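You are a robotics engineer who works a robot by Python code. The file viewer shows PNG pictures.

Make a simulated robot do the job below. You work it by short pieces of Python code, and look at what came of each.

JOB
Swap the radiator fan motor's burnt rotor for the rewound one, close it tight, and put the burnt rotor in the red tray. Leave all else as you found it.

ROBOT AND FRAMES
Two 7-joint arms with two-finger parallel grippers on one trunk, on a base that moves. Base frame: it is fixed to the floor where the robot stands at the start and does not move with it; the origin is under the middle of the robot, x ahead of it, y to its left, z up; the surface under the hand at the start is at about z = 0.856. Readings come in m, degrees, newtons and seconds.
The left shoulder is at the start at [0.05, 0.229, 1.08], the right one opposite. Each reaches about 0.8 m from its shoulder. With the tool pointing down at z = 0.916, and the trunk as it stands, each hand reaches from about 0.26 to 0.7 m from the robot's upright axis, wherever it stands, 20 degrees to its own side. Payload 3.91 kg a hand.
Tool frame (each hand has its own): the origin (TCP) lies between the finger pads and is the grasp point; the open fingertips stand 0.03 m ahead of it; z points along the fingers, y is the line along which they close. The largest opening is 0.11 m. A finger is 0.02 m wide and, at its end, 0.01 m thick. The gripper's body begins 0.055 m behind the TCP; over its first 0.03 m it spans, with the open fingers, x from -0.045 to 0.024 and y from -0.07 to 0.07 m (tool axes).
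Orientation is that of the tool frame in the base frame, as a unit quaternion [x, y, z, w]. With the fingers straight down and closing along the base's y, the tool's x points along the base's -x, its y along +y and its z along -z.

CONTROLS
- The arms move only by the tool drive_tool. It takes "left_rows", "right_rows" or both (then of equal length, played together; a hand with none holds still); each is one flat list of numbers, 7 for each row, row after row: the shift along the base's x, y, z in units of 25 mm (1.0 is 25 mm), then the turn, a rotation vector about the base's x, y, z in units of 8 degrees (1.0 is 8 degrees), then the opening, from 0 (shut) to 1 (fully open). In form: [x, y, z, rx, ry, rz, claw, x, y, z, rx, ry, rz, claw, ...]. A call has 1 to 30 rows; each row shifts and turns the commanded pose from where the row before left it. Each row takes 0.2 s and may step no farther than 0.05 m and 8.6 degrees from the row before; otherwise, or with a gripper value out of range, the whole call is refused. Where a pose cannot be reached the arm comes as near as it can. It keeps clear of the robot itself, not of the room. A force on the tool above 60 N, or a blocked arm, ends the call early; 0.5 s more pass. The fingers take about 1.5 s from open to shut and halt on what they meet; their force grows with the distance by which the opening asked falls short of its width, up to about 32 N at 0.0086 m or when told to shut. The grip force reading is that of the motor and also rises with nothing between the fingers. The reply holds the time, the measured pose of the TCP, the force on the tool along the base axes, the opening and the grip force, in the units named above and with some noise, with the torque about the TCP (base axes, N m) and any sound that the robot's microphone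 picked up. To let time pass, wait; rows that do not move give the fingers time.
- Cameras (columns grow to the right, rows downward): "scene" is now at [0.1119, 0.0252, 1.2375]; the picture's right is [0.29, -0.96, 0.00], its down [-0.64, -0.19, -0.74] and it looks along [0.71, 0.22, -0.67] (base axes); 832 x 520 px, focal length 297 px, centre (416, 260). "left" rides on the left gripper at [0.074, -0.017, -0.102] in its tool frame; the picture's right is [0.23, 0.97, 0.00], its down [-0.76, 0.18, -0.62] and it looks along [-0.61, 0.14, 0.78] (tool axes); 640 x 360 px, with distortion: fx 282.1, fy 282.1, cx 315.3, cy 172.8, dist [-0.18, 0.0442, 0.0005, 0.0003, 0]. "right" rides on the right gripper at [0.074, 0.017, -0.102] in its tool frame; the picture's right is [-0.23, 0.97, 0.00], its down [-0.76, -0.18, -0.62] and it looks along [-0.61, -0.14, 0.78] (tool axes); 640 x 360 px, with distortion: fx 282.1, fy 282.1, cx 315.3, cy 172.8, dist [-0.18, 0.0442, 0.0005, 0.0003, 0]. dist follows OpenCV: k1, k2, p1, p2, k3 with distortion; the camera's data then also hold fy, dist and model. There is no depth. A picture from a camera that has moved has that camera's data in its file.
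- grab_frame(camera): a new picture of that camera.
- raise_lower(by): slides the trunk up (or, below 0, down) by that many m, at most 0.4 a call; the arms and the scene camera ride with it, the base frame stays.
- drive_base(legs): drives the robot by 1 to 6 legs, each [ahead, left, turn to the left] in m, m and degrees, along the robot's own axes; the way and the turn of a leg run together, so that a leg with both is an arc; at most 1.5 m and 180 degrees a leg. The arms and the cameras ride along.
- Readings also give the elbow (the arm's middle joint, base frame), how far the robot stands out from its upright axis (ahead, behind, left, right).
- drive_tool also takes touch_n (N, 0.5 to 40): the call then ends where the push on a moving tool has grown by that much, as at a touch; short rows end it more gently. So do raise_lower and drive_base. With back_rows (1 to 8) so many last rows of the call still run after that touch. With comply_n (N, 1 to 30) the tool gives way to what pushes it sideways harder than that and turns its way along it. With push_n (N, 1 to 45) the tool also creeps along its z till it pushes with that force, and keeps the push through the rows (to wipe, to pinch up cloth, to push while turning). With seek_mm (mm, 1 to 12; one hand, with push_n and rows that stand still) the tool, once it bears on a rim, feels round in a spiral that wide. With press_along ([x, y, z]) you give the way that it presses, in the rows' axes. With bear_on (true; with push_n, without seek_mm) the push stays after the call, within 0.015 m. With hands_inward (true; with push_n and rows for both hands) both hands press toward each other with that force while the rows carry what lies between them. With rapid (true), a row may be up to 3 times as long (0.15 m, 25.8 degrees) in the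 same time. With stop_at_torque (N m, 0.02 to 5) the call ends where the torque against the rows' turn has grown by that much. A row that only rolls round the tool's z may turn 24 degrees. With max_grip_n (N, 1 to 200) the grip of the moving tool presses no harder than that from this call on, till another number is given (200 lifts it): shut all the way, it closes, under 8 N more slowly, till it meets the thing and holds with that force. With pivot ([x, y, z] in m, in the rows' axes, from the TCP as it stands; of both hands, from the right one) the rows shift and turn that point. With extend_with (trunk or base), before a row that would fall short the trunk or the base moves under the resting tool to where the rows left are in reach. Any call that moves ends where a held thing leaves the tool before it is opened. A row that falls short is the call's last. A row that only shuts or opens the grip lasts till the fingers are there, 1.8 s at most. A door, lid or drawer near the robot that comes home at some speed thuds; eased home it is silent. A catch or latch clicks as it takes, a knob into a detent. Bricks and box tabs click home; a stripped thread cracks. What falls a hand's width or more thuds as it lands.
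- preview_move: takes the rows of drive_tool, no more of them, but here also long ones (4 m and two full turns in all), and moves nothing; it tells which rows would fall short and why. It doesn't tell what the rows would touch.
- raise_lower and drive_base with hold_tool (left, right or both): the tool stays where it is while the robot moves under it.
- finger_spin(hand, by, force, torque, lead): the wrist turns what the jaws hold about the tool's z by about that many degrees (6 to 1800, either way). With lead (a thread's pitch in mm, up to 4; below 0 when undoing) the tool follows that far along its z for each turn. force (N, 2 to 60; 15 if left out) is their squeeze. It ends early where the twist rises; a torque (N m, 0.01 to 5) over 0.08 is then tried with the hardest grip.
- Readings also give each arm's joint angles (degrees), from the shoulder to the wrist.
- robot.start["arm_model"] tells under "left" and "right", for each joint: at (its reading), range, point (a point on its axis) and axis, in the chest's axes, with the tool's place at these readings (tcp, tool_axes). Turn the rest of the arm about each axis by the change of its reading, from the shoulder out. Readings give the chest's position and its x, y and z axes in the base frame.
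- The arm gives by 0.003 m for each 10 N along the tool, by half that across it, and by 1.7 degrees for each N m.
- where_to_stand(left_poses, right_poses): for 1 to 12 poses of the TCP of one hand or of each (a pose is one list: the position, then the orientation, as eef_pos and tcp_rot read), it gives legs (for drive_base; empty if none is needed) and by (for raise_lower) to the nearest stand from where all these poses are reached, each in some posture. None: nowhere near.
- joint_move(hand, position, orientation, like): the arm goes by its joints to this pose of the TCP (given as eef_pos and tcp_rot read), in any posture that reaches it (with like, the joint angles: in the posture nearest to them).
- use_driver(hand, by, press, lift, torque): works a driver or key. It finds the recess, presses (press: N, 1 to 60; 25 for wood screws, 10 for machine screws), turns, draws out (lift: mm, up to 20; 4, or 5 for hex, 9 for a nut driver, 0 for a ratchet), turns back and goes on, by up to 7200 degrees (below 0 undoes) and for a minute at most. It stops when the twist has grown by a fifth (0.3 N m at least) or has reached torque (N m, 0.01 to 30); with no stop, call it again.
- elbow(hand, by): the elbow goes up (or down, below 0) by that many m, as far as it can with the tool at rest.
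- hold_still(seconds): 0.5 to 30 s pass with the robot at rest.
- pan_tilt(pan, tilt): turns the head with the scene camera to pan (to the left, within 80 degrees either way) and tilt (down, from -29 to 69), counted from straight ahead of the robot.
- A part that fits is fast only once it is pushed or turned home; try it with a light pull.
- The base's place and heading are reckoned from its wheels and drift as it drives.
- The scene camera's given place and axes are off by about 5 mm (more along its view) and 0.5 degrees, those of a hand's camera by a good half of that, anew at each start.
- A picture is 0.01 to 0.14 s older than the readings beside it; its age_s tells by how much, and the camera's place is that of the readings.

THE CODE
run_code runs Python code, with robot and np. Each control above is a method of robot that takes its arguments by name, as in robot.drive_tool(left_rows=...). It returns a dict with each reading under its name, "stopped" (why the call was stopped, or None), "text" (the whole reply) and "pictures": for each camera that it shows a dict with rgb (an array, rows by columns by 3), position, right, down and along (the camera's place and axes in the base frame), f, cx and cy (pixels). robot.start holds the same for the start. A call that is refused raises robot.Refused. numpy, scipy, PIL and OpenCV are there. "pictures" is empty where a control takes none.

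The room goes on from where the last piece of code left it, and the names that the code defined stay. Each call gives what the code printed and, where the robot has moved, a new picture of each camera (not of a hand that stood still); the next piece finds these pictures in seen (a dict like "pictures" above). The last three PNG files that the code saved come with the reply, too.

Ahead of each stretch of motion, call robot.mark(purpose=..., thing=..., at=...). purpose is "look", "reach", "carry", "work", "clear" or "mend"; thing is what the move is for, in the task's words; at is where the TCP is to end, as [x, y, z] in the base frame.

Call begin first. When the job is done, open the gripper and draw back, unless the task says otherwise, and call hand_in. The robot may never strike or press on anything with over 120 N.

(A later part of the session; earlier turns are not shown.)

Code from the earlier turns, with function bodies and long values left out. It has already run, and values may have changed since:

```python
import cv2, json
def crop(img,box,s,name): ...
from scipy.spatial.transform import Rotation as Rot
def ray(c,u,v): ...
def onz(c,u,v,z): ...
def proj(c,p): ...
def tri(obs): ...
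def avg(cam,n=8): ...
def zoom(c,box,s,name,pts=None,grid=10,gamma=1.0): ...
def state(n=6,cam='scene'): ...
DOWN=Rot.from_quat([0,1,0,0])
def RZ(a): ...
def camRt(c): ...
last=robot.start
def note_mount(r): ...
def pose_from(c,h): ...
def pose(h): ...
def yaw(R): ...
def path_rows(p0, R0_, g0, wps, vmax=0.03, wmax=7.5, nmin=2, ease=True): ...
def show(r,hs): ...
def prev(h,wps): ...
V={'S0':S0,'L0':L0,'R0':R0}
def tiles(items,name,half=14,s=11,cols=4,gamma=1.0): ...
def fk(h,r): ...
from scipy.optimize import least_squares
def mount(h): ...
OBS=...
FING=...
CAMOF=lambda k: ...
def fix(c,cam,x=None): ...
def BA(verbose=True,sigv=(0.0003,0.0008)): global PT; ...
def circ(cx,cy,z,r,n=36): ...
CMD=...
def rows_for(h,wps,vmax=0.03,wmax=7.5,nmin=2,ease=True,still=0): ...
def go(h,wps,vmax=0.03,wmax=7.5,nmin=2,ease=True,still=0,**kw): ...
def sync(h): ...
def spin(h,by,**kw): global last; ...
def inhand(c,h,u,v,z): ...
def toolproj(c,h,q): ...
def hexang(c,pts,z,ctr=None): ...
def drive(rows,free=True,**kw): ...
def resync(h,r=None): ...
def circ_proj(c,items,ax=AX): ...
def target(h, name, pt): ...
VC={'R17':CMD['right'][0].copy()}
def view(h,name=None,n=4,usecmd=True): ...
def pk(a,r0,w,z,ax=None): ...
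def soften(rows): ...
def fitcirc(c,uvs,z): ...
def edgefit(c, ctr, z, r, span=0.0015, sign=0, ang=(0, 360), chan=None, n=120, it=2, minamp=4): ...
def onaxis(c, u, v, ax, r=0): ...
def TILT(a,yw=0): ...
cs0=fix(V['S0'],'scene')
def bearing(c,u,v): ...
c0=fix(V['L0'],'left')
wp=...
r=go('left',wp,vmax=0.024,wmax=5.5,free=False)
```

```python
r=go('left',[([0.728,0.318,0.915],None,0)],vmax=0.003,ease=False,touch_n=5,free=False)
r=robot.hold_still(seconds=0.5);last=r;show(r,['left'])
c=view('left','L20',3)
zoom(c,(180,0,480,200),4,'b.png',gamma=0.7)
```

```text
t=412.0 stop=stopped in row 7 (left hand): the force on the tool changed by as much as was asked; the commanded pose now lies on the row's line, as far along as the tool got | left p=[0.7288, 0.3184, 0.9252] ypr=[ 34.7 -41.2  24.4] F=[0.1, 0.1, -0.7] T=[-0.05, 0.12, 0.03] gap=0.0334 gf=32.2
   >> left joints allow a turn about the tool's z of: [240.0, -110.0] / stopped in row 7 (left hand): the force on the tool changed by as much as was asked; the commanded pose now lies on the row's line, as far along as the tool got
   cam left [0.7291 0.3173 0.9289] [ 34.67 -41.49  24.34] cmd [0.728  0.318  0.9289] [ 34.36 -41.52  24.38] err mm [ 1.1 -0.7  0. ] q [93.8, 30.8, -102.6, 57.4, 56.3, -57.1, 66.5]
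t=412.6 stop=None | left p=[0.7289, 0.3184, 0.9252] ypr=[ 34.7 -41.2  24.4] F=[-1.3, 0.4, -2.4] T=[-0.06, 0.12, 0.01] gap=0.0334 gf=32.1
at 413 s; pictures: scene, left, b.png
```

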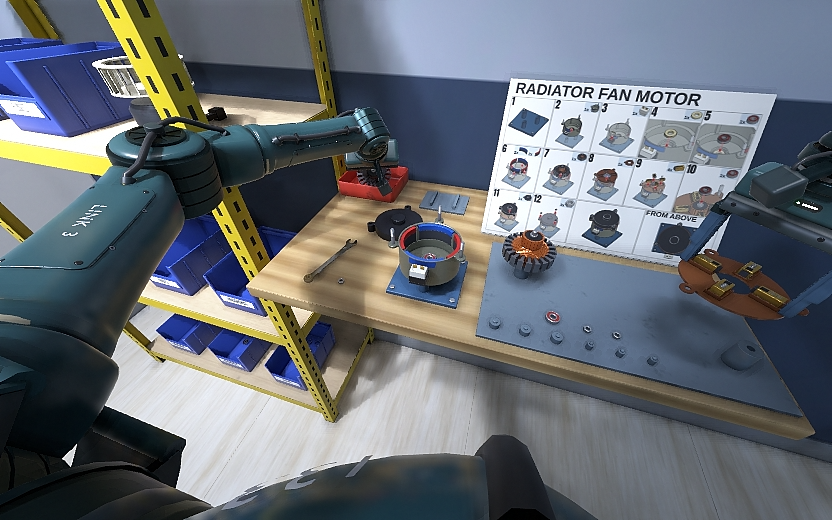

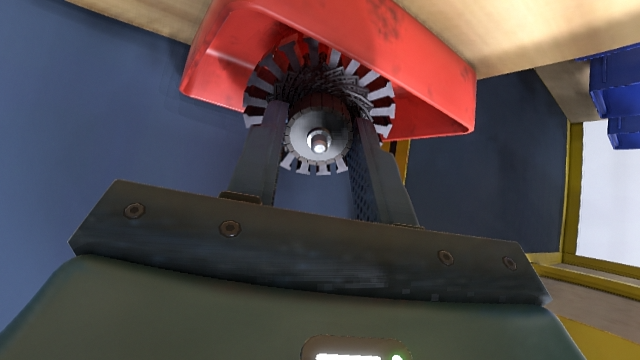

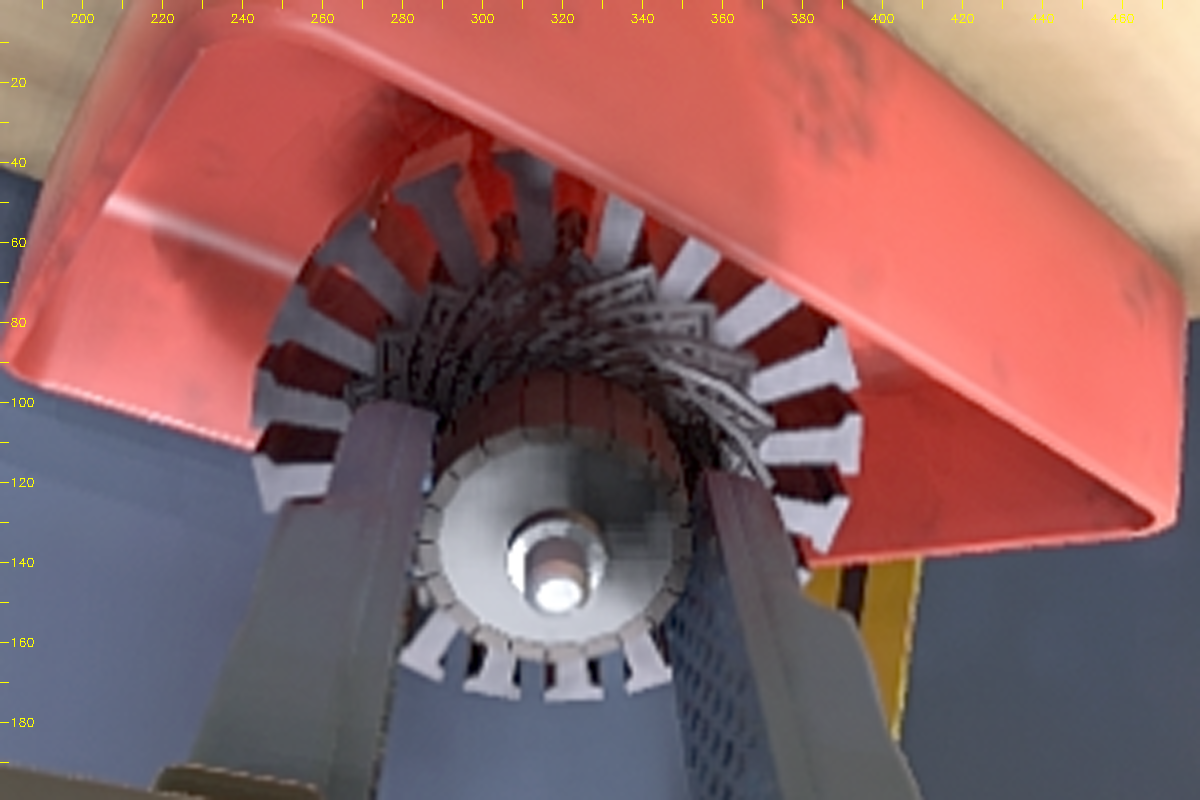

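```python
robot.mark(purpose='clear',thing='burnt rotor',at=[0.695,0.303,0.965])
r=drive({'left':[[0,0,-0.03,0,0,0,0.46],[0,0,0,0,0,0,0.46]]},free=False)
c=view('left','L21',3);zoom(c,(180,0,480,200),3,'b.png',gamma=0.7)
resync('left');CMD['left'][1]=TILT(47,25);CMD['left'][0][:2]=[0.728,0.318]
p=CMD['left'][0].copy();zt=TILT(47,25).apply([0,0,1])
NR=np.array([0.5368,-0.049])
robot.mark(purpose='reach',thing='rewound rotor',at=[NR[0],NR[1],0.961])
wp=[(p-0.045*zt,TILT(47,25),0.46),([0.63,0.24,1.01],TILT(28,15),0.46),([0.55,0.08,1.03],TILT(5,3),0.44),([NR[0],NR[1]+0.01,1.02],RZ(0),0.42),([NR[0],NR[1],0.99],RZ(0),0.42)]
prev('left',wp)
r=go('left',wp,vmax=0.028,wmax=7)
c=view('left','L22',6)
zoom(c,(220,20,420,190),6,'a.png',gamma=0.7)
V['S13']=avg('scene',4);zoom(V['S13'],(320,140,440,230),8,'c.png',gamma=0.7)
```

```text
t=413.4 stop=None | left p=[0.7297, 0.3187, 0.9249] ypr=[ 34.7 -41.2  24.4] F=[-1.4, 0.1, 0.0] T=[0.03, 0.01, -0.03] gap=0.0502 gf=0.1
   >> left joints allow a turn about the tool's z of: [240.0, -110.0]
   cam left [0.7291 0.3177 0.927 ] [ 34.68 -41.51  24.24] cmd [0.728  0.318  0.9281] [ 34.36 -41.52  24.38] err mm [ 1.1 -0.3 -1.1] q [93.7, 30.7, -102.6, 57.1, 56.3, -57.0, 66.4]
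every row is in reach
t=417.8 stop=None | left p=[0.5401, -0.0499, 0.9904] ypr=[0.1 0.2 0.2] F=[-1.1, 0.1, 0.7] T=[-0.01, 0.0, -0.03] gap=0.0464 gf=0.0
   >> left joints allow a turn about the tool's z of: [220.0, -120.0]
   cam left [ 0.5395 -0.05    0.9915] [0.14 0.14 0.1 ] cmd [ 0.5368 -0.049   0.99  ] [-0.  0. -0.] err mm [ 2.7 -1.   1.5] q [101.7, -5.2, -89.9, 48.7, 99.4, -97.2, 54.7]
at 418 s; pictures: scene, left, b.png, a.png, c.png
```

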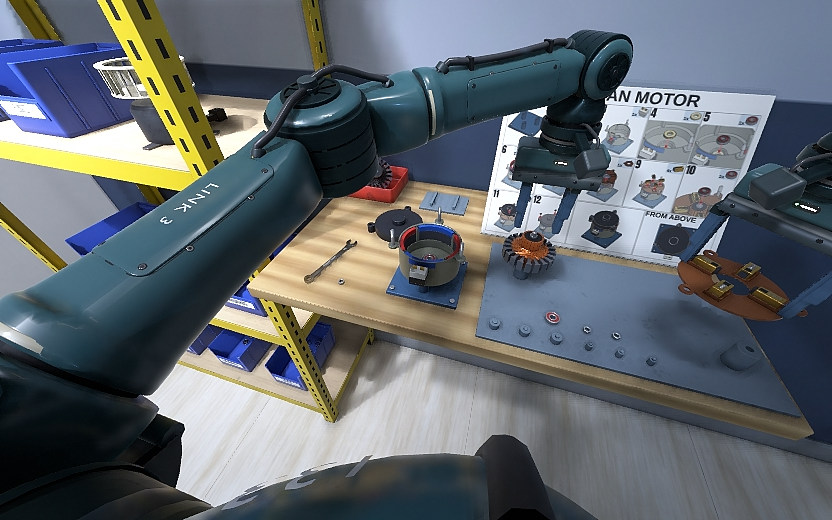

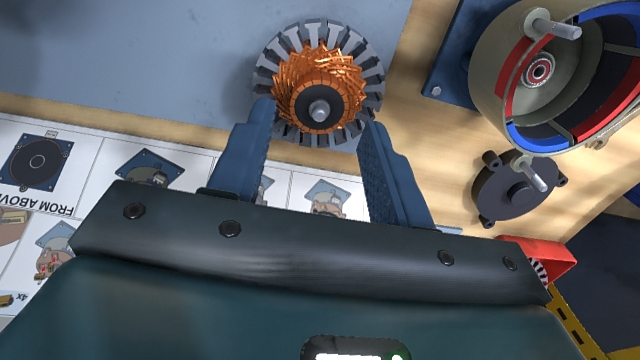

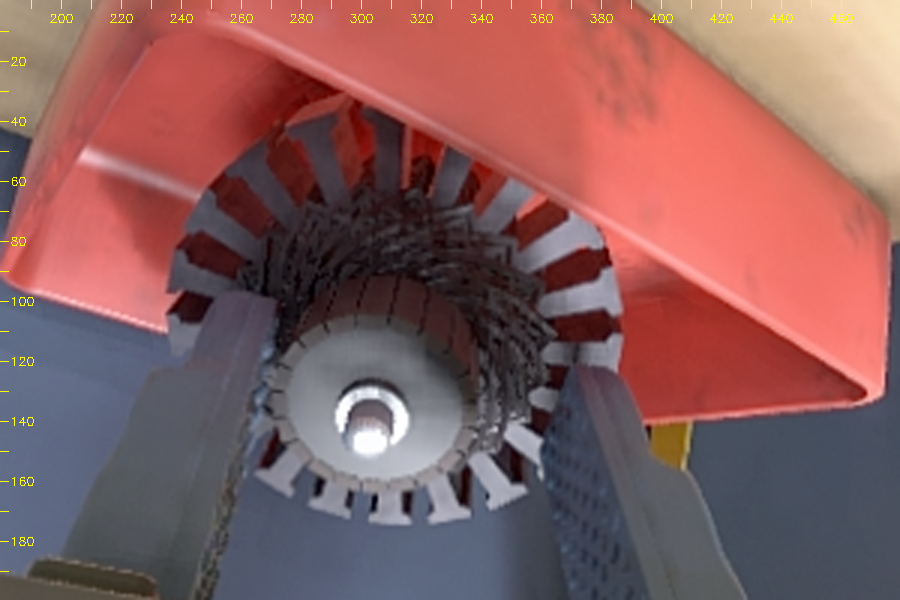

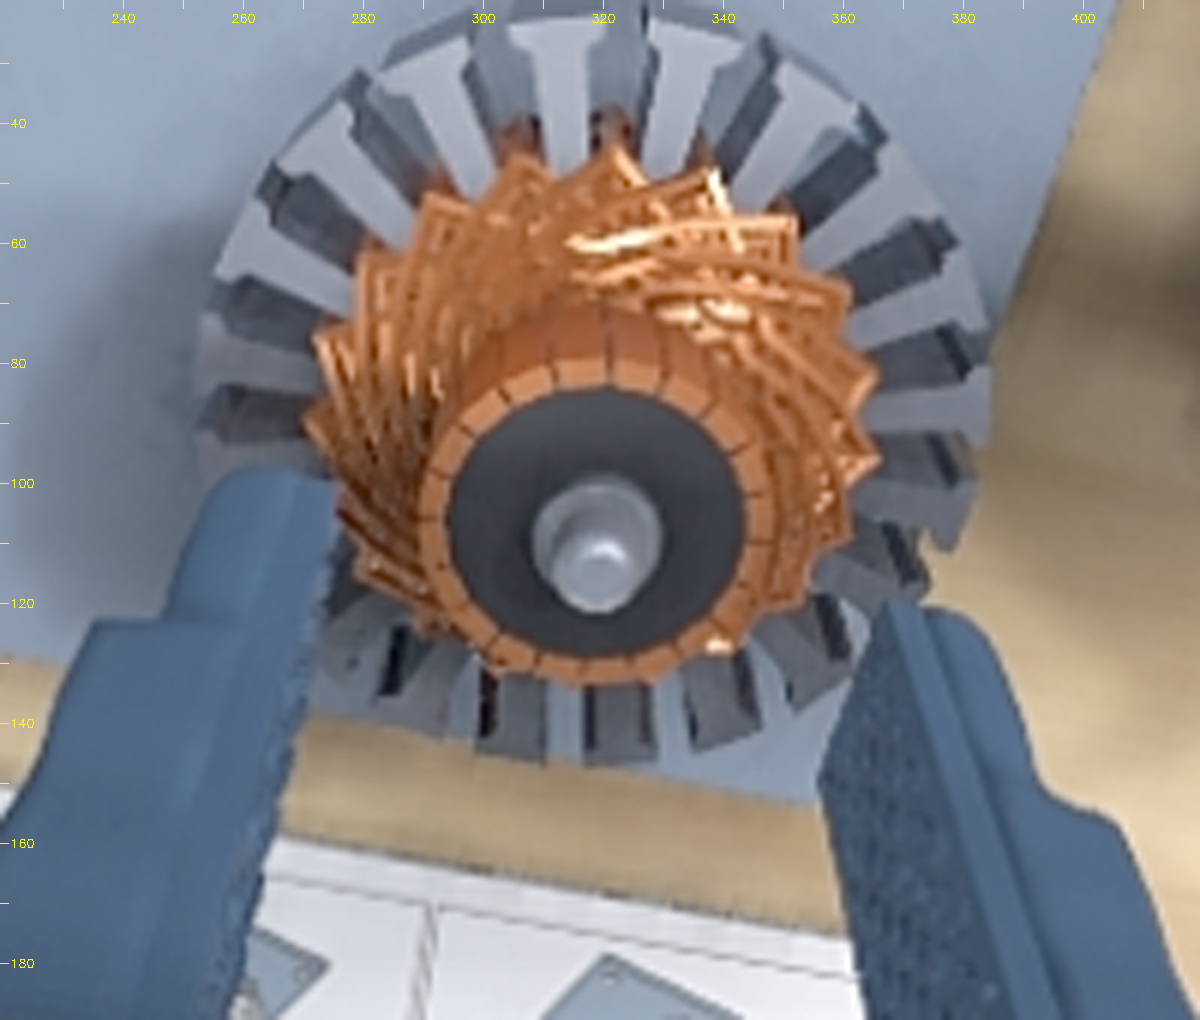

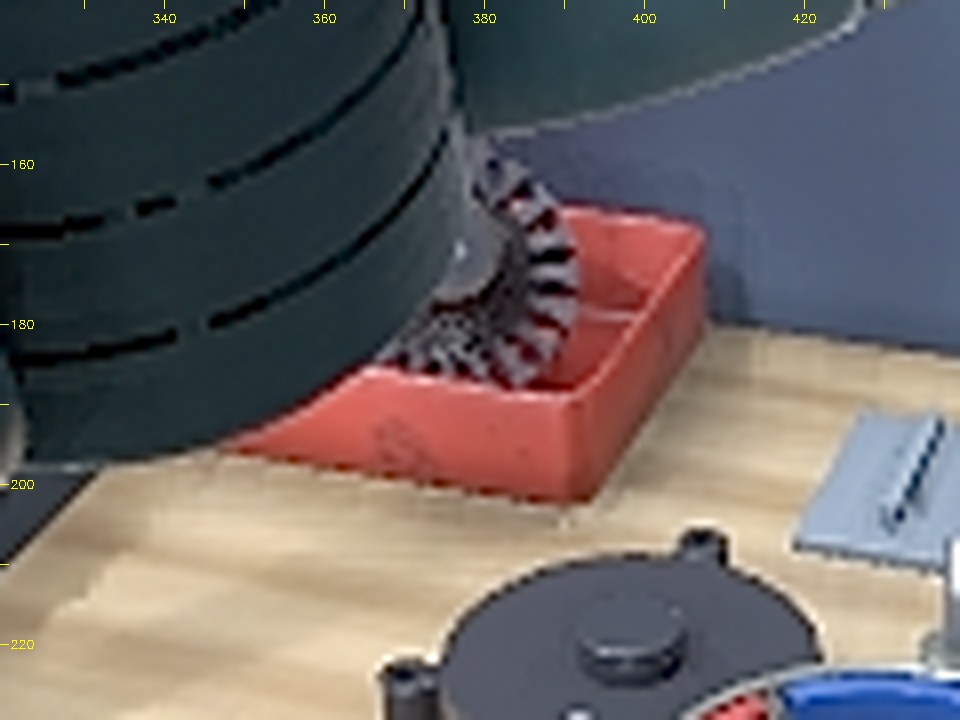

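```python
c=fix(V['L22'],'left');print(CMD['left'][0],pose_from(V['L22'],'left')[0])
for z in(0.943,0.944,0.945,0.946):
    print(z,edgefit(c,onz(c,318.7,106.7,z),z,0.0139,chan=[1,0,-1],sign=1))
print('tip',tri([(c,319.3,115),(fix(V['S0'],'scene'),533.6,232.6),(fix(V['R0'],'right'),354.7,120.3),(fix(V['L7'],'left'),82,136.6)]))
c16=fix(V['L16'],'left');p16=pose_from(V['L16'],'left')[0];print(p16)
for z in(0.954,0.955,0.956): print('old',z,fitcirc(c16,[(285,135),(353,133),(320,104.7),(317,164.8)],z)[:2])
for z in(0.944,0.945,0.946): print('new',z,fitcirc(c,[(289,107),(348.5,106),(319,79.3),(318,133.7)],z)[:2])
print('low bearing',tri([(c,538.5,70.5),(fix(V['S11'],'scene'),429.3,257)]))
zoom(c,(500,30,580,110),12,'a.png',gamma=0.7)
```

```text
[ 0.5383 -0.0495  0.9905] [ 0.5391 -0.0497  0.9907]
0.943 (array([ 0.5372, -0.0496]), np.float64(0.014296391658469243), 120, np.float64(7.139018781688634e-05))
0.944 (array([ 0.5367, -0.0497]), np.float64(0.014194285530202022), 120, np.float64(7.419601874214445e-05))
0.945 (array([ 0.5363, -0.0498]), np.float64(0.014098946182639616), 120, np.float64(6.695564628767751e-05))
0.946 (array([ 0.5358, -0.0499]), np.float64(0.014003640947464754), 120, np.float64(6.977331528589762e-05))
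tip (array([ 0.5375, -0.049 ,  0.9515]), [array([0.7, 0.1]), array([0.4, 0.2]), array([ 0. , -0.5]), array([0.3, 0.9])])
[0.4833 0.1099 0.9716]
old 0.954 (array([0.4827, 0.1099]), np.float64(0.016744402227867286))
old 0.955 (array([0.4821, 0.1097]), np.float64(0.016602224803248952))
old 0.956 (array([0.4815, 0.1096]), np.float64(0.016460047378630452))
new 0.944 (array([ 0.5369, -0.0497]), np.float64(0.01689985593067744))
new 0.945 (array([ 0.5364, -0.0498]), np.float64(0.016784739799005913))
new 0.946 (array([ 0.536 , -0.0499]), np.float64(0.0166696236673587))
low bearing (array([0.4836, 0.1098, 0.9009]), [array([1.1, 1.5]), array([0.4, 0.7])])
at 418 s; pictures: a.png
```

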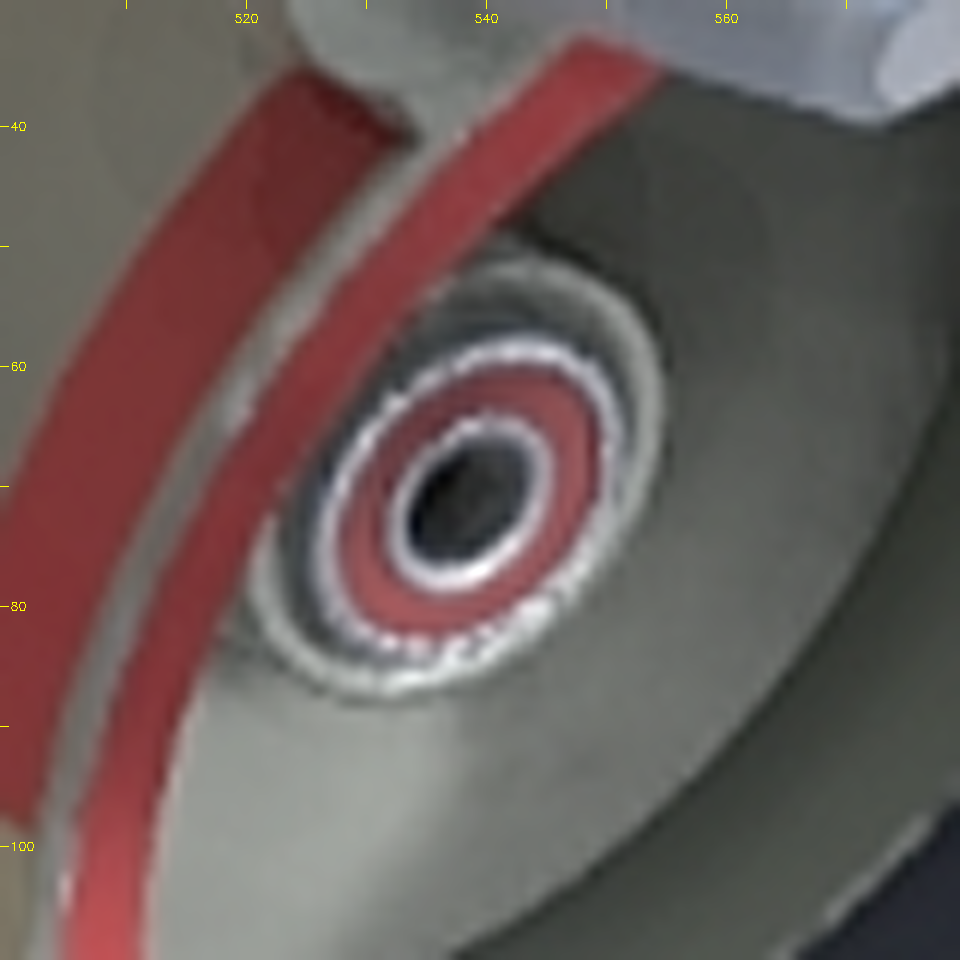

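```python
tg=target('left','L22',[0.5372,-0.0496,0.961]);print(tg)
r=go('left',[(tg,RZ(0),0.39)],vmax=0.008,touch_n=4)
c=view('left','L23',4)
old=np.array([(285,135),(353,133),(320,104.7),(317,164.8),(318.7,146.3)])
zoom(c,(230,20,410,190),6.5,'a.png',pts=old,gamma=0.7)
```

```text
[ 0.5364 -0.0494  0.9608]
t=419.8 stop=None | left p=[0.5355, -0.0494, 0.9591] ypr=[0.1 0.2 0.2] F=[-0.3, -0.1, -1.0] T=[0.01, -0.03, 0.03] gap=0.0428 gf=0.1
   >> left joints allow a turn about the tool's z of: [220.0, -120.0]
   cam left [ 0.5361 -0.0498  0.9624] [0.24 0.13 0.07] cmd [ 0.5364 -0.0494  0.9608] [ 0.  0. -0.] err mm [-0.4 -0.4  1.6] q [98.6, -3.7, -90.7, 52.6, 97.6, -94.5, 56.7]
at 420 s; pictures: scene, left, a.png
```

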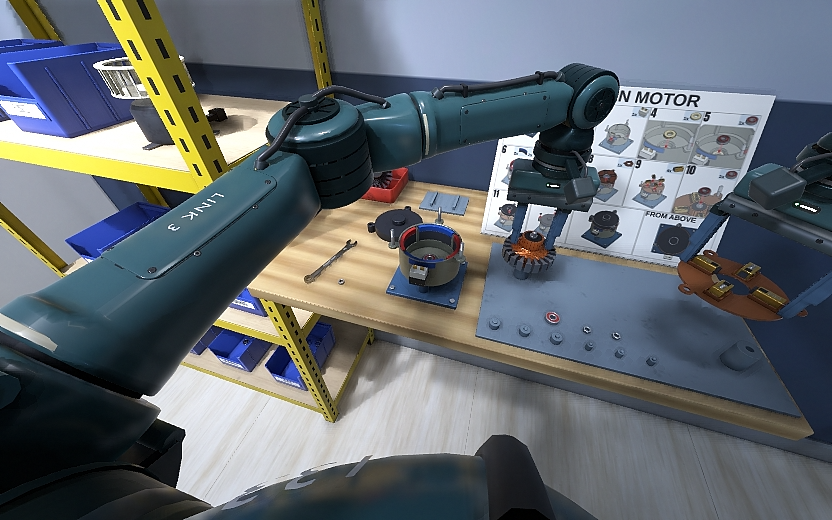

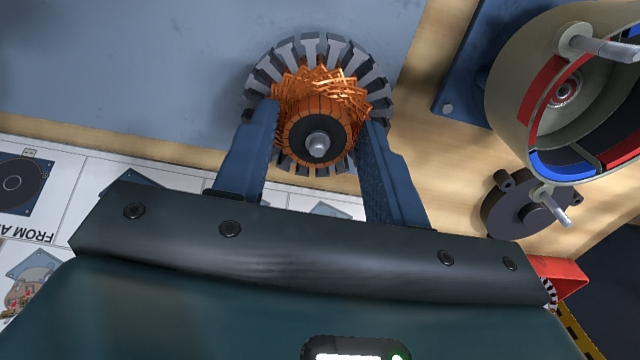

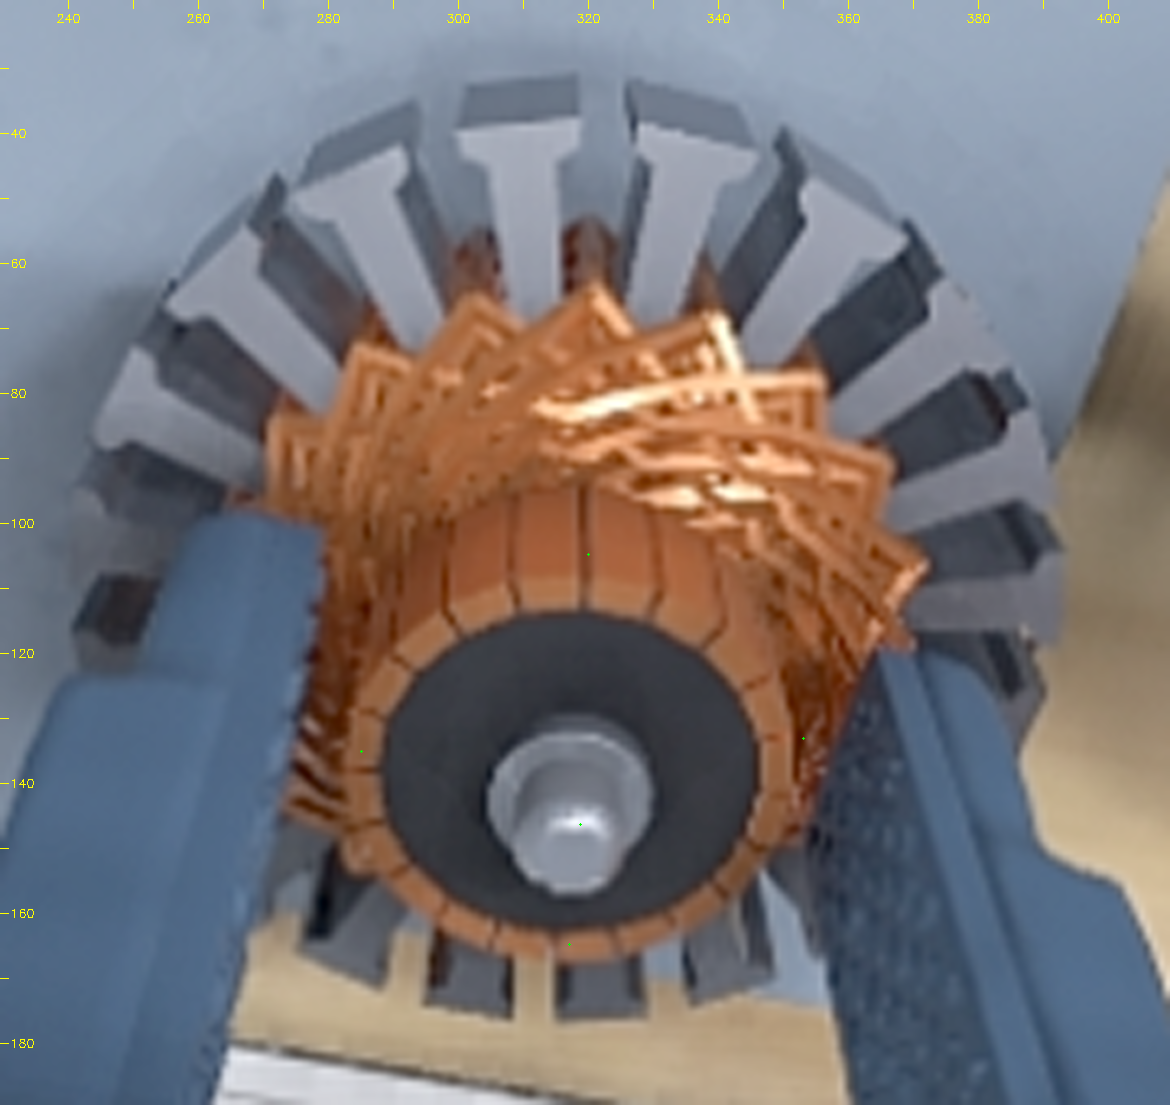

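```python
r=drive({'left':[[0.016,-0.034,0,0,0,0,0.35],[0]*7,[0]*7]},free=False)
p=CMD['left'][0].copy()
robot.mark(purpose='carry',thing='rewound rotor',at=[0.483,0.11,0.972])
r=go('left',[(p+[0,0,0.046],None,0)],vmax=0.005,ease=False,touch_n=12,free=False)
if not r['stopped']:
    r=go('left',[(p+[0,0,0.075],None,0),([0.527,-0.02,1.07],RZ(0),0),([0.492,0.085,1.075],RZ(0),0),([0.4832,0.110,1.062],RZ(0),0),([0.4832,0.110,1.045],RZ(0),0)],vmax=0.02,free=False)
c=view('left','L24',6)
V['S14']=avg('scene',8)
zoom(c,(200,0,450,200),5,'a.png',pts=old,gamma=0.7)
zoom(V['S14'],(385,160,475,280),9,'b.png',gamma=0.65)
```

```text
t=421.1 stop=None | left p=[0.5362, -0.0491, 0.9596] ypr=[0.1 0.2 0.2] F=[1.1, 0.4, 0.1] T=[0.04, 0.04, 0.01] gap=0.0335 gf=32.3
   >> left joints allow a turn about the tool's z of: [220.0, -120.0]
   cam left [ 0.5354 -0.051   0.9615] [0.15 0.11 0.05] cmd [ 0.5366 -0.0503  0.9607] [ 0.  0. -0.] err mm [-1.3 -0.7  0.7] q [98.6, -4.0, -90.6, 52.1, 97.6, -94.6, 56.5]
t=423.5 stop=None | left p=[0.5352, -0.0492, 1.0054] ypr=[0.1 0.2 0.2] F=[-0.1, -1.1, -4.1] T=[-0.02, 0.01, 0.02] gap=0.0335 gf=32.1
   >> left joints allow a turn about the tool's z of: [220.0, -120.0]
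   cam left [ 0.534  -0.0505  1.0078] [ 0.22  0.09 -0.06] cmd [ 0.5366 -0.0503  1.0067] [ 0.  0. -0.] err mm [-2.7 -0.2  1. ] q [103.3, -5.2, -89.1, 48.8, 100.3, -98.7, 55.0]
t=426.6 stop=None | left p=[0.4825, 0.112, 1.0435] ypr=[0.1 0.2 0.2] F=[1.3, 0.2, -4.5] T=[-0.03, -0.03, 0.04] gap=0.0335 gf=32.5
   >> left joints allow a turn about the tool's z of: [230.0, -130.0]
   cam left [0.483  0.1097 1.0444] [0.22 0.18 0.04] cmd [0.4832 0.11   1.045 ] [ 0.  0. -0.] err mm [-0.2 -0.3 -0.6] q [109.9, 27.5, -90.0, 85.5, 107.2, -100.7, 59.7]
at 427 s; pictures: scene, left, a.png, b.png
```

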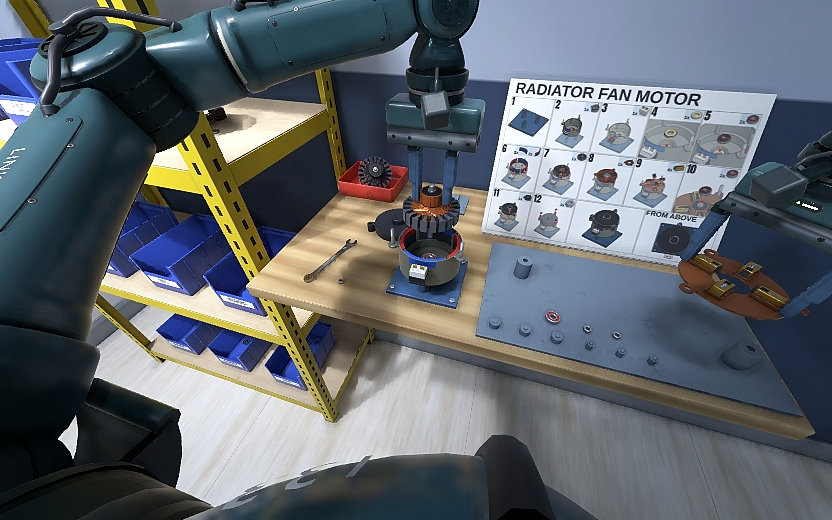

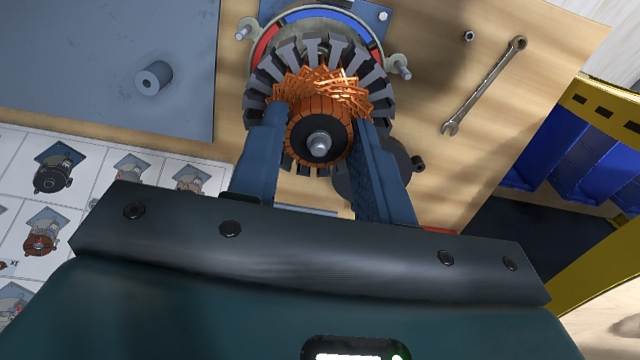

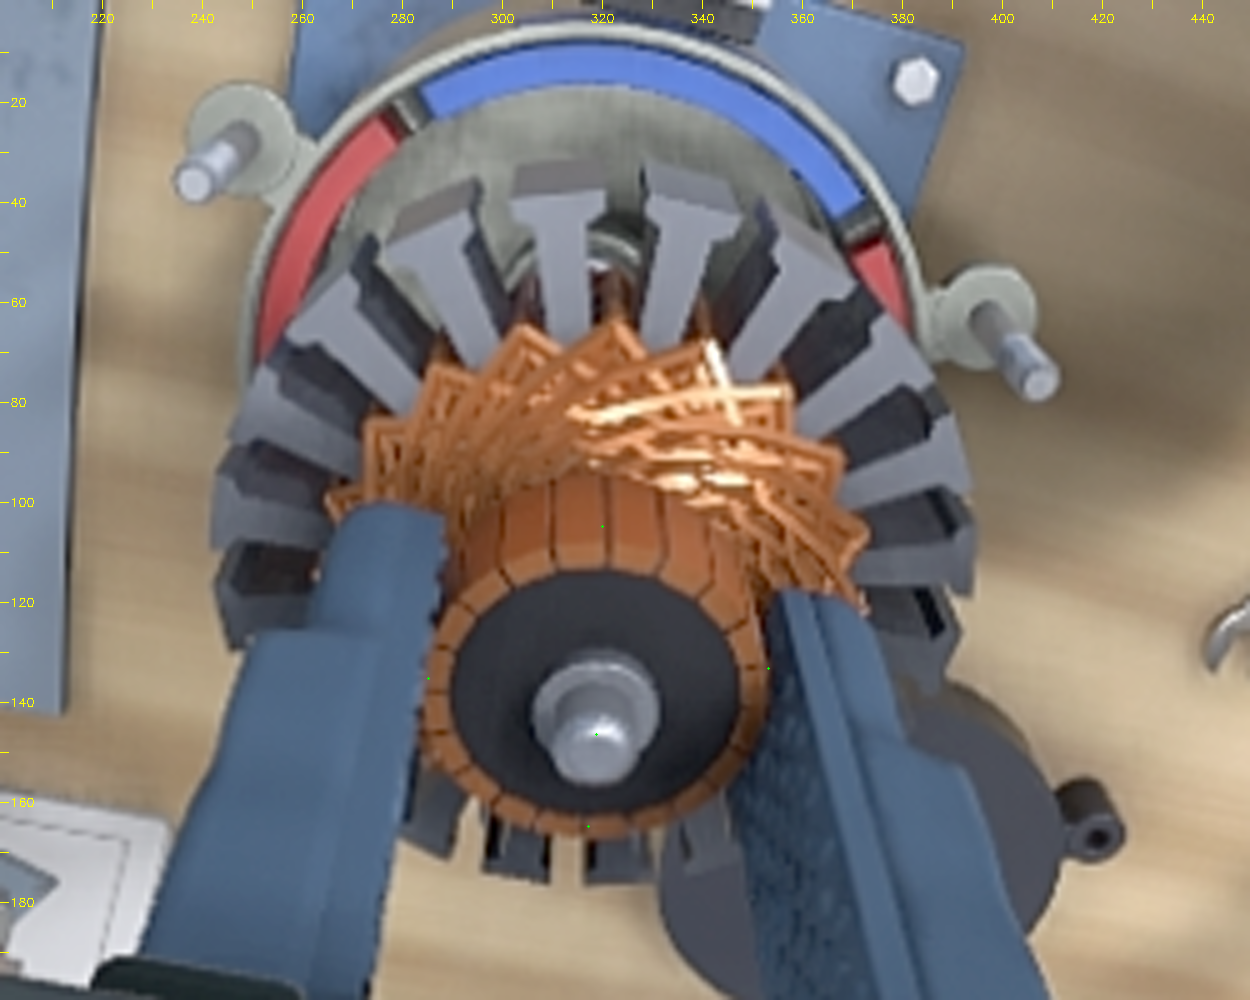

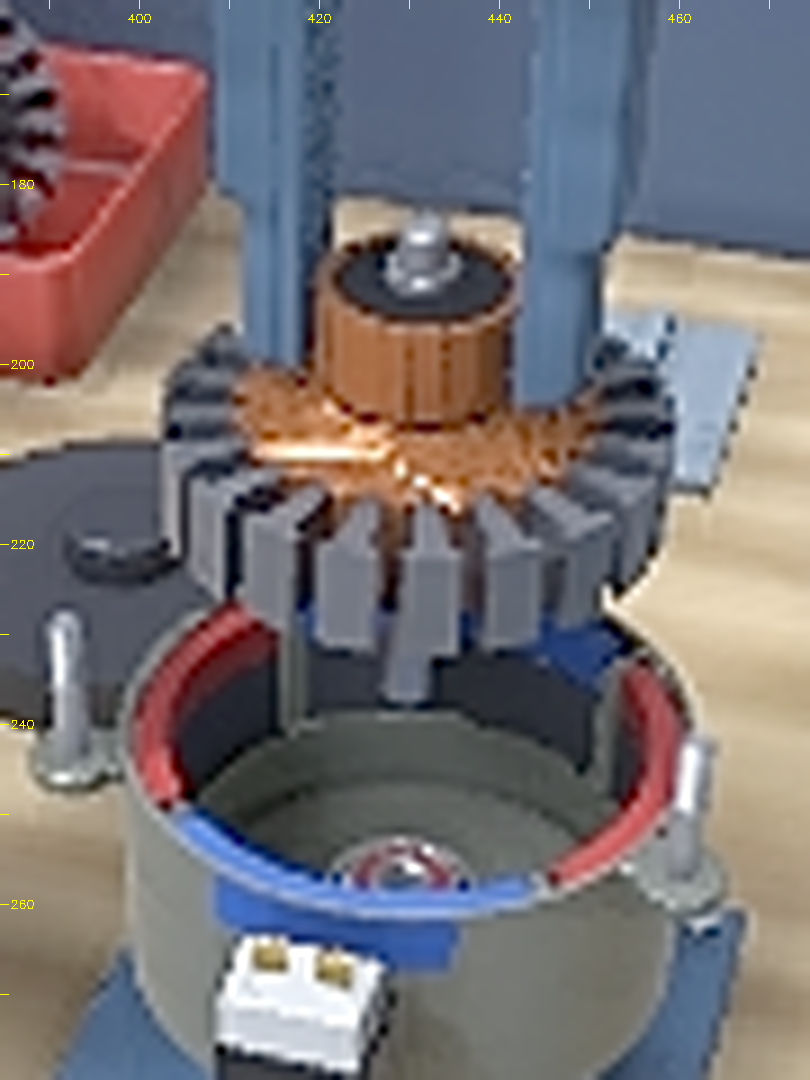

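```python
def blob(c,u,v,rad,thr=0.6):
    g=c['rgb'].astype(float).min(2)
    for k in range(4):
        u0,v0=int(round(u)),int(round(v));R=int(rad+2)
        yy,xx=np.mgrid[max(v0-R,0):v0+R+1,u0-R:u0+R+1];a=g[yy,xx];m=((xx-u)**2+(yy-v)**2)<=rad**2
        lo,hi=np.percentile(a[m],10),np.percentile(a[m],90);w=np.clip((a-lo)/(hi-lo)-0.35,0,0.3)*m
        u,v=(w*xx).sum()/w.sum(),(w*yy).sum()/w.sum()
    return round(u,2),round(v,2)
LM={'L14':dict(sR=(216.2,56.6),sL=(429,105.8),bFL=(393.5,24.3)),
'L16':dict(sR=(198,74),bFL=(405.3,29)),
'L17':dict(sR=(208.6,62),sL=(444,115.2),bFL=(401.3,25.6)),
'L18':dict(sR=(246.3,26.5),sL=(399.5,63),),
'L24':dict(sR=(238.3,36),sL=(407.6,75.7),bFL=(383,15.5)),
'L7':dict(sR=(222,53.2),sL=(429.8,101.8),bFL=(394.3,23)),
'R17':dict(sL=(405.8,53.8),sR=(213,98.3),sB=(334.3,189.6),bFR=(242,24.3)),
'R23':dict(sL=(333,4.3),sB=(398,166.5),sR=(236,168),bBL=(397.7,43.7)),
'L13':dict()}
for k in LM:
    for n in LM[k]:
        if n[0]=='b': LM[k][n]=blob(V[k],*LM[k][n],8)
tiles([(k+n,V[k],*uv) for k in LM for n,uv in LM[k].items()],'a.png',half=9,s=11,cols=6,gamma=1.0)
```

```text
at 427 s; pictures: a.png
```

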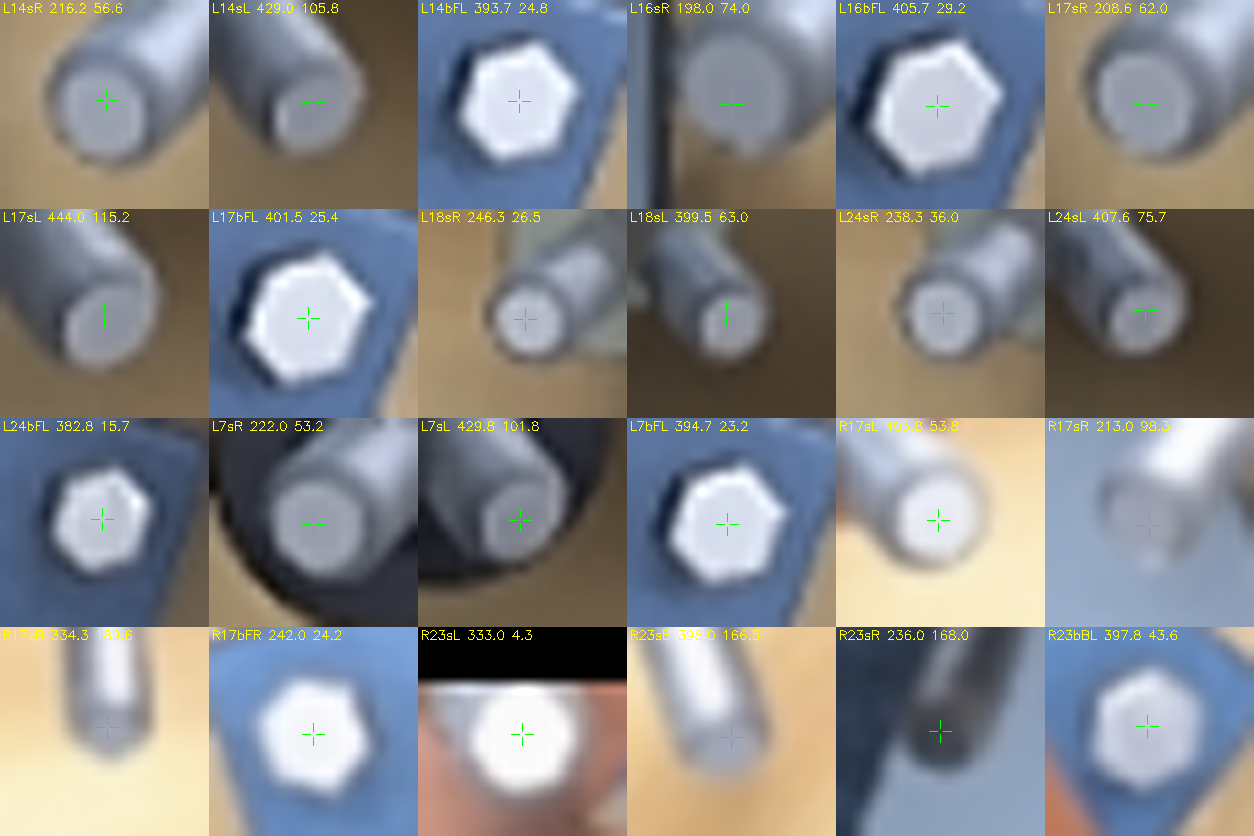

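```python
LM['L14'].update(sR=(215.9,57.4),sL=(429.1,106.7));LM['L16'].update(sR=(198.2,73.4));LM['L17'].update(sR=(208.4,61.8),sL=(444.1,116.0))
LM['L18'].update(sR=(246.6,26.7),sL=(399.6,63.7));LM['L24'].update(sR=(238.2,36.5),sL=(407.6,76.3));LM['L7'].update(sR=(222.3,53.5),sL=(429.9,102.2))
LM['R17'].update(sL=(405.8,53.9),sR=(212.7,98.5),sB=(334.4,190.0));LM['R23'].update(sB=(397.6,167.2),sR=(236.1,168.5));LM.pop('L13')
for k in LM: OBS[k]=dict(LM[k])
OBS['S0'].update(sR=(461.9,243.0),sL=(391.6,230.4),sB=(439.4,207.3))
OBS['R1'].update(sR=(313.3,110.0))
OBS['L22']=dict(rot=(319.3,115),bBR=blob(V['L22'],436,91,6));OBS['L7']['rot']=(82,136.8)
OBS['L2']=dict(sL=(317.3,119.1),bFL=blob(V['L2'],321,36,8),bFR=blob(V['L2'],194,11,7))
OBS['R2']=dict(sR=(318.5,125.5),bFR=blob(V['R2'],313,37,7))
OBS['R11']=dict(sB=(315.8,126))
FING['L14']=(0.0469,[(276.2,99.5),None,(367.5,119.7),(357.7,149.3)])
FING['R23']=(0.1009,[(222.2,132.2),(235,158.7),(409.5,92.5),(411,125)])
BA(sigv=(0.0009,0.0012))
```

```text
R1 {'bFR': (0.0, -0.2), 'bFL': (-0.1, -0.1), 'sR': (0.2, -0.4), 'sL': (-0.2, 0.2), 'peg1': (-0.1, -0.0), 'cFR': (-0.3, 0.1), 'bdBL': (0.1, 0.6), 'knob': (0.1, 0.3), 'peg2': (-0.1, 0.1), 'peg3': (-0.1, 0.1), 'peg4': (0.2, -0.2), 'peg5': (-0.1, -0.1), 'peg6': (-0.1, -0.3), 'rot': (0.3, -0.1), 'shL': (-0.0, 0.2)}
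R0 {'bBR': (-0.1, 0.1), 'sB': (0.5, 1.4), 'rot': (0.1, -0.3), 'bdBL': (-0.2, -0.4), 'knob': (-0.2, -0.3), 'shL': (-0.2, -0.2), 'peg6': (-0.0, 0.3)}
L0 {'bFL': (0.1, -0.3), 'bBL': (-0.2, -0.1), 'sR': (-0.1, 0.7), 'rot': (0.2, -0.3), 'peg1': (0.1, -0.0), 'cFR': (0.0, 0.0)}
S0 {'bFL': (0.1, 0.1), 'bFR': (0.0, 0.3), 'sR': (0.1, 0.3), 'sL': (0.2, -0.3), 'sB': (0.3, 0.1), 'knob': (-0.1, 0.0), 'rot': (0.5, -0.3), 'peg1': (0.0, -0.1), 'peg2': (-0.2, 0.1), 'peg3': (-0.2, 0.1), 'peg4': (0.4, -0.2), 'peg5': (0.0, -0.2), 'peg6': (-0.1, -0.0), 'cFR': (-0.7, 0.0), 'bdBL': (-0.1, 0.2), 'shL': (-0.3, -0.1)}
L14 {'sR': (-0.0, -0.0), 'sL': (-0.1, -0.1), 'bFL': (0.2, 0.1)}
L16 {'sR': (0.0, -0.1), 'bFL': (-0.0, 0.3)}
L17 {'sR': (0.0, 0.1), 'sL': (0.0, -0.0), 'bFL': (-0.1, -0.0)}
L18 {'sR': (-0.0, -0.0), 'sL': (0.0, 0.1)}
L24 {'sR': (0.0, -0.1), 'sL': (-0.0, 0.0), 'bFL': (0.0, 0.1)}
L7 {'sR': (0.2, 0.1), 'sL': (-0.3, -0.3), 'bFL': (0.3, 0.1), 'rot': (-0.2, 0.2)}
R17 {'sL': (-0.0, -0.1), 'sR': (-0.1, 0.1), 'sB': (0.1, 0.0), 'bFR': (-0.0, 0.1)}
R23 {'sL': (0.1, -0.1), 'sB': (-0.4, -0.1), 'sR': (0.2, 0.5), 'bBL': (0.1, -0.0)}
L22 {'rot': (-0.1, 0.1), 'bBR': (0.1, -0.1)}
L2 {'sL': (0.4, 0.1), 'bFL': (-0.5, -0.1), 'bFR': (-0.1, -0.0)}
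R2 {'sR': (-0.1, -0.1), 'bFR': (0.2, 0.2)}
R11 {'sB': (-0.0, -0.1)}
  finger R0 [0.  0.1]  finger R0 [-0.7 -0.3]  finger R0 [0.4 0.7]  finger R0 [ 0.  -0.7]  finger R1 [0.8 0.3]  finger R1 [0.5 0.5]  finger R1 [-0.2  1.2]  finger L0 [ 0.1 -0.2]  finger L0 [-0.3 -0. ]  finger L0 [-0.   0.2]  finger L0 [1.2 0.3]  finger L14 [-0.   0.6]  finger L14 [-0.1 -0.2]  finger L14 [-1.3 -0.7]  finger R23 [-0.2 -0.3]  finger R23 [-0.  -0.2]  finger R23 [-0.2 -0.2]  finger R23 [-0.2 -1.1]
cost 49.721136046274054
right [0.5515 0.981  0.3272] [-0.2938 -0.1709  0.0689] sd [0.4 0.4 0.3]
left [-2.105   1.7531  4.3734] [-0.0496 -0.0553 -0.0169] sd [0.4 0.4 0.4]
scene [ 5.7919 -0.0335 -4.1837] [-0.1281 -0.1941 -0.1647] sd [1.7 1.7 1.5]
bBL [0.5333 0.1635 0.8597] [0.7 0.5 1. ]
bBR [0.5333 0.0578 0.8597] [0.7 0.6 1. ]
bFL [0.435  0.1633 0.8597] [0.5 0.4 1. ]
bFR [0.4353 0.0574 0.8597] [0.5 0.4 1. ]
bdBL [0.6182 0.0104 0.8549] [1.5 0.6 1.7]
cFR [0.4269 0.0495 0.8563] [0.5 0.5 1.3]
knob [0.4827 0.1106 0.9679] [0.6 0.4 0.9]
peg1 [ 0.4093 -0.0147  0.8658] [0.5 0.6 1.2]
peg2 [ 0.4097 -0.0601  0.8655] [0.6 0.8 1.4]
peg3 [ 0.4093 -0.1052  0.866 ] [0.7 1.  1.4]
peg4 [ 0.4096 -0.1498  0.866 ] [0.7 1.1 1.3]
peg5 [ 0.4098 -0.1901  0.866 ] [0.7 1.2 1.3]
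peg6 [ 0.4095 -0.23    0.866 ] [0.7 1.3 1.3]
rot [ 0.5374 -0.0496  0.9518] [0.6 0.5 0.8]
sB [0.5446 0.1102 0.965 ] [0.6 0.3 0.7]
sL [0.4582 0.1658 0.9651] [0.4 0.4 0.7]
sR [0.4583 0.0551 0.9651] [0.4 0.3 0.7]
shL [0.6452 0.0389 0.8552] [1.6 0.6 1.7]
at 427 s; pictures: none, as the robot has not moved
```

```python
def truepose(k,obs=None):
    h=CAMOF(k);c=fix(V[k],h);obs=obs or OBS[k];ns=[n for n in obs if n in PT]
    def f(t):
        d=dict(c);d['position']=c['position']+t
        return np.r_[(np.atleast_2d(proj(d,[PT[n] for n in ns]))-np.array([obs[n] for n in ns])).ravel()/0.25,t/0.0015]
    s=least_squares(f,np.zeros(3),x_scale=0.001);p,R=pose_from(V[k],h)
    return p+s.x,R
for k in('L14','L16','L17','L18','L24'):
    p,R=truepose(k);print(k,p,np.round(yaw(R),2),'shaft end',p+R.apply([0,0,0.1005]),'cmd',VC[k])
cs=fix(V['S14'],'scene');print('scene: shaft end',onaxis(cs,429.6,237.5,[0.4837,0.1104],0.003),'bearing',onaxis(cs,429.3,256.3,[0.4837,0.1104],0))
```

```text
L14 [0.4815 0.1113 0.9993] [ 0.39  0.1  -0.13] shaft end [0.4813 0.1111 0.8988] cmd [0.4821 0.111  0.9999]
L16 [0.4835 0.1102 0.9713] [ 0.35  0.11 -0.18] shaft end [0.4833 0.1099 0.8708] cmd [0.4832 0.11   0.9722]
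L17 [0.4844 0.11   0.9838] [ 0.33  0.19 -0.05] shaft end [0.4841 0.1099 0.8833] cmd [0.4832 0.11   0.9842]
L18 [0.4838 0.111  1.0675] [ 0.34  0.11 -0.15] shaft end [0.4836 0.1107 0.967 ] cmd [0.4832 0.11   1.0672]
L24 [0.4823 0.1107 1.044 ] [0.22 0.18 0.04] shaft end [0.482  0.1107 0.9435] cmd [0.4832 0.11   1.045 ]
scene: shaft end [0.4807 0.1102 0.9434] bearing [0.4838 0.1102 0.9005]
at 427 s; pictures: none, as the robot has not moved
```

```python
def findLM(k,names,ref=None,half=7):
    # landmarks by matching patches from the nearest earlier picture of the same camera
    h=CAMOF(k);c=fix(V[k],h);out={}
    for n in names:
        uv=proj(c,PT[n])
        if not(3<uv[0]<636 and 3<uv[1]<356): continue
        cand=[j for j in OBS if j[0]==k[0] and n in OBS[j] and j!=k and (ref is None or j in ref)]
        j=min(cand,key=lambda j:np.linalg.norm(np.array(OBS[j][n])-uv))
        g0=cv2.cvtColor(V[j]['rgb'],cv2.COLOR_RGB2GRAY).astype(np.float32);g1=cv2.cvtColor(V[k]['rgb'],cv2.COLOR_RGB2GRAY).astype(np.float32)
        s=np.linalg.norm(fix(V[j],h)['position']-PT[n])/np.linalg.norm(c['position']-PT[n]);U=6
        def patch(g,u,v,hw,sc):
            M=np.array([[1/(U*sc),0,u-hw/sc],[0,1/(U*sc),v-hw/sc]],np.float32)
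            return cv2.warpAffine(g,M,(2*hw*U+1,2*hw*U+1),flags=cv2.INTER_CUBIC|cv2.WARP_INVERSE_MAP,borderMode=cv2.BORDER_REPLICATE)
        T=patch(g0,*OBS[j][n],half,s);I=patch(g1,*uv,half+7,1)
        m=cv2.matchTemplate(I,T,cv2.TM_CCOEFF_NORMED);_,sc,_,(x,y)=cv2.minMaxLoc(m)
        out[n]=(round(uv[0]+x/U-7,2),round(uv[1]+y/U-7,2));print('  ',n,out[n],'from',j,'score %.2f'%sc)
        if sc<0.7: out.pop(n)
    return out
p=CMD['left'][0].copy()
r=go('left',[([p[0]+0.0015,p[1]-0.0005,1.025],RZ(0),0),([p[0]+0.0015,p[1]-0.0005,1.006],RZ(0),0)],vmax=0.008,free=False,touch_n=4)
c=view('left','L25',6)
o=findLM('L25',['sR','sL','bFL']);pt,R=truepose('L25',o);print(pt,'shaft end',pt+R.apply([0,0,0.0985]))
zoom(c,(200,0,450,200),5,'a.png',pts=list(o.values()),gamma=0.7)
```

```text
t=428.8 stop=None | left p=[0.4849, 0.11, 1.0046] ypr=[0.1 0.3 0.2] F=[0.0, -0.4, -5.0] T=[0.03, 0.03, 0.04] gap=0.0335 gf=32.0
   >> left joints allow a turn about the tool's z of: [230.0, -110.0]
   cam left [0.4843 0.1099 1.0067] [0.23 0.19 0.05] cmd [0.4847 0.1095 1.006 ] [0. 0. 0.] err mm [-0.4  0.4  0.7] q [106.1, 28.4, -91.3, 88.2, 104.1, -97.1, 60.6]
   sR (np.float64(222.03), np.float64(47.89)) from L7 score 0.46
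   sL (np.float64(429.42), np.float64(97.97)) from L7 score 0.90
   bFL (np.float64(393.8), np.float64(20.36)) from L7 score 0.99
[0.4845 0.1105 1.0042] shaft end [0.4842 0.1106 0.9057]
at 429 s; pictures: scene, left, a.png
```

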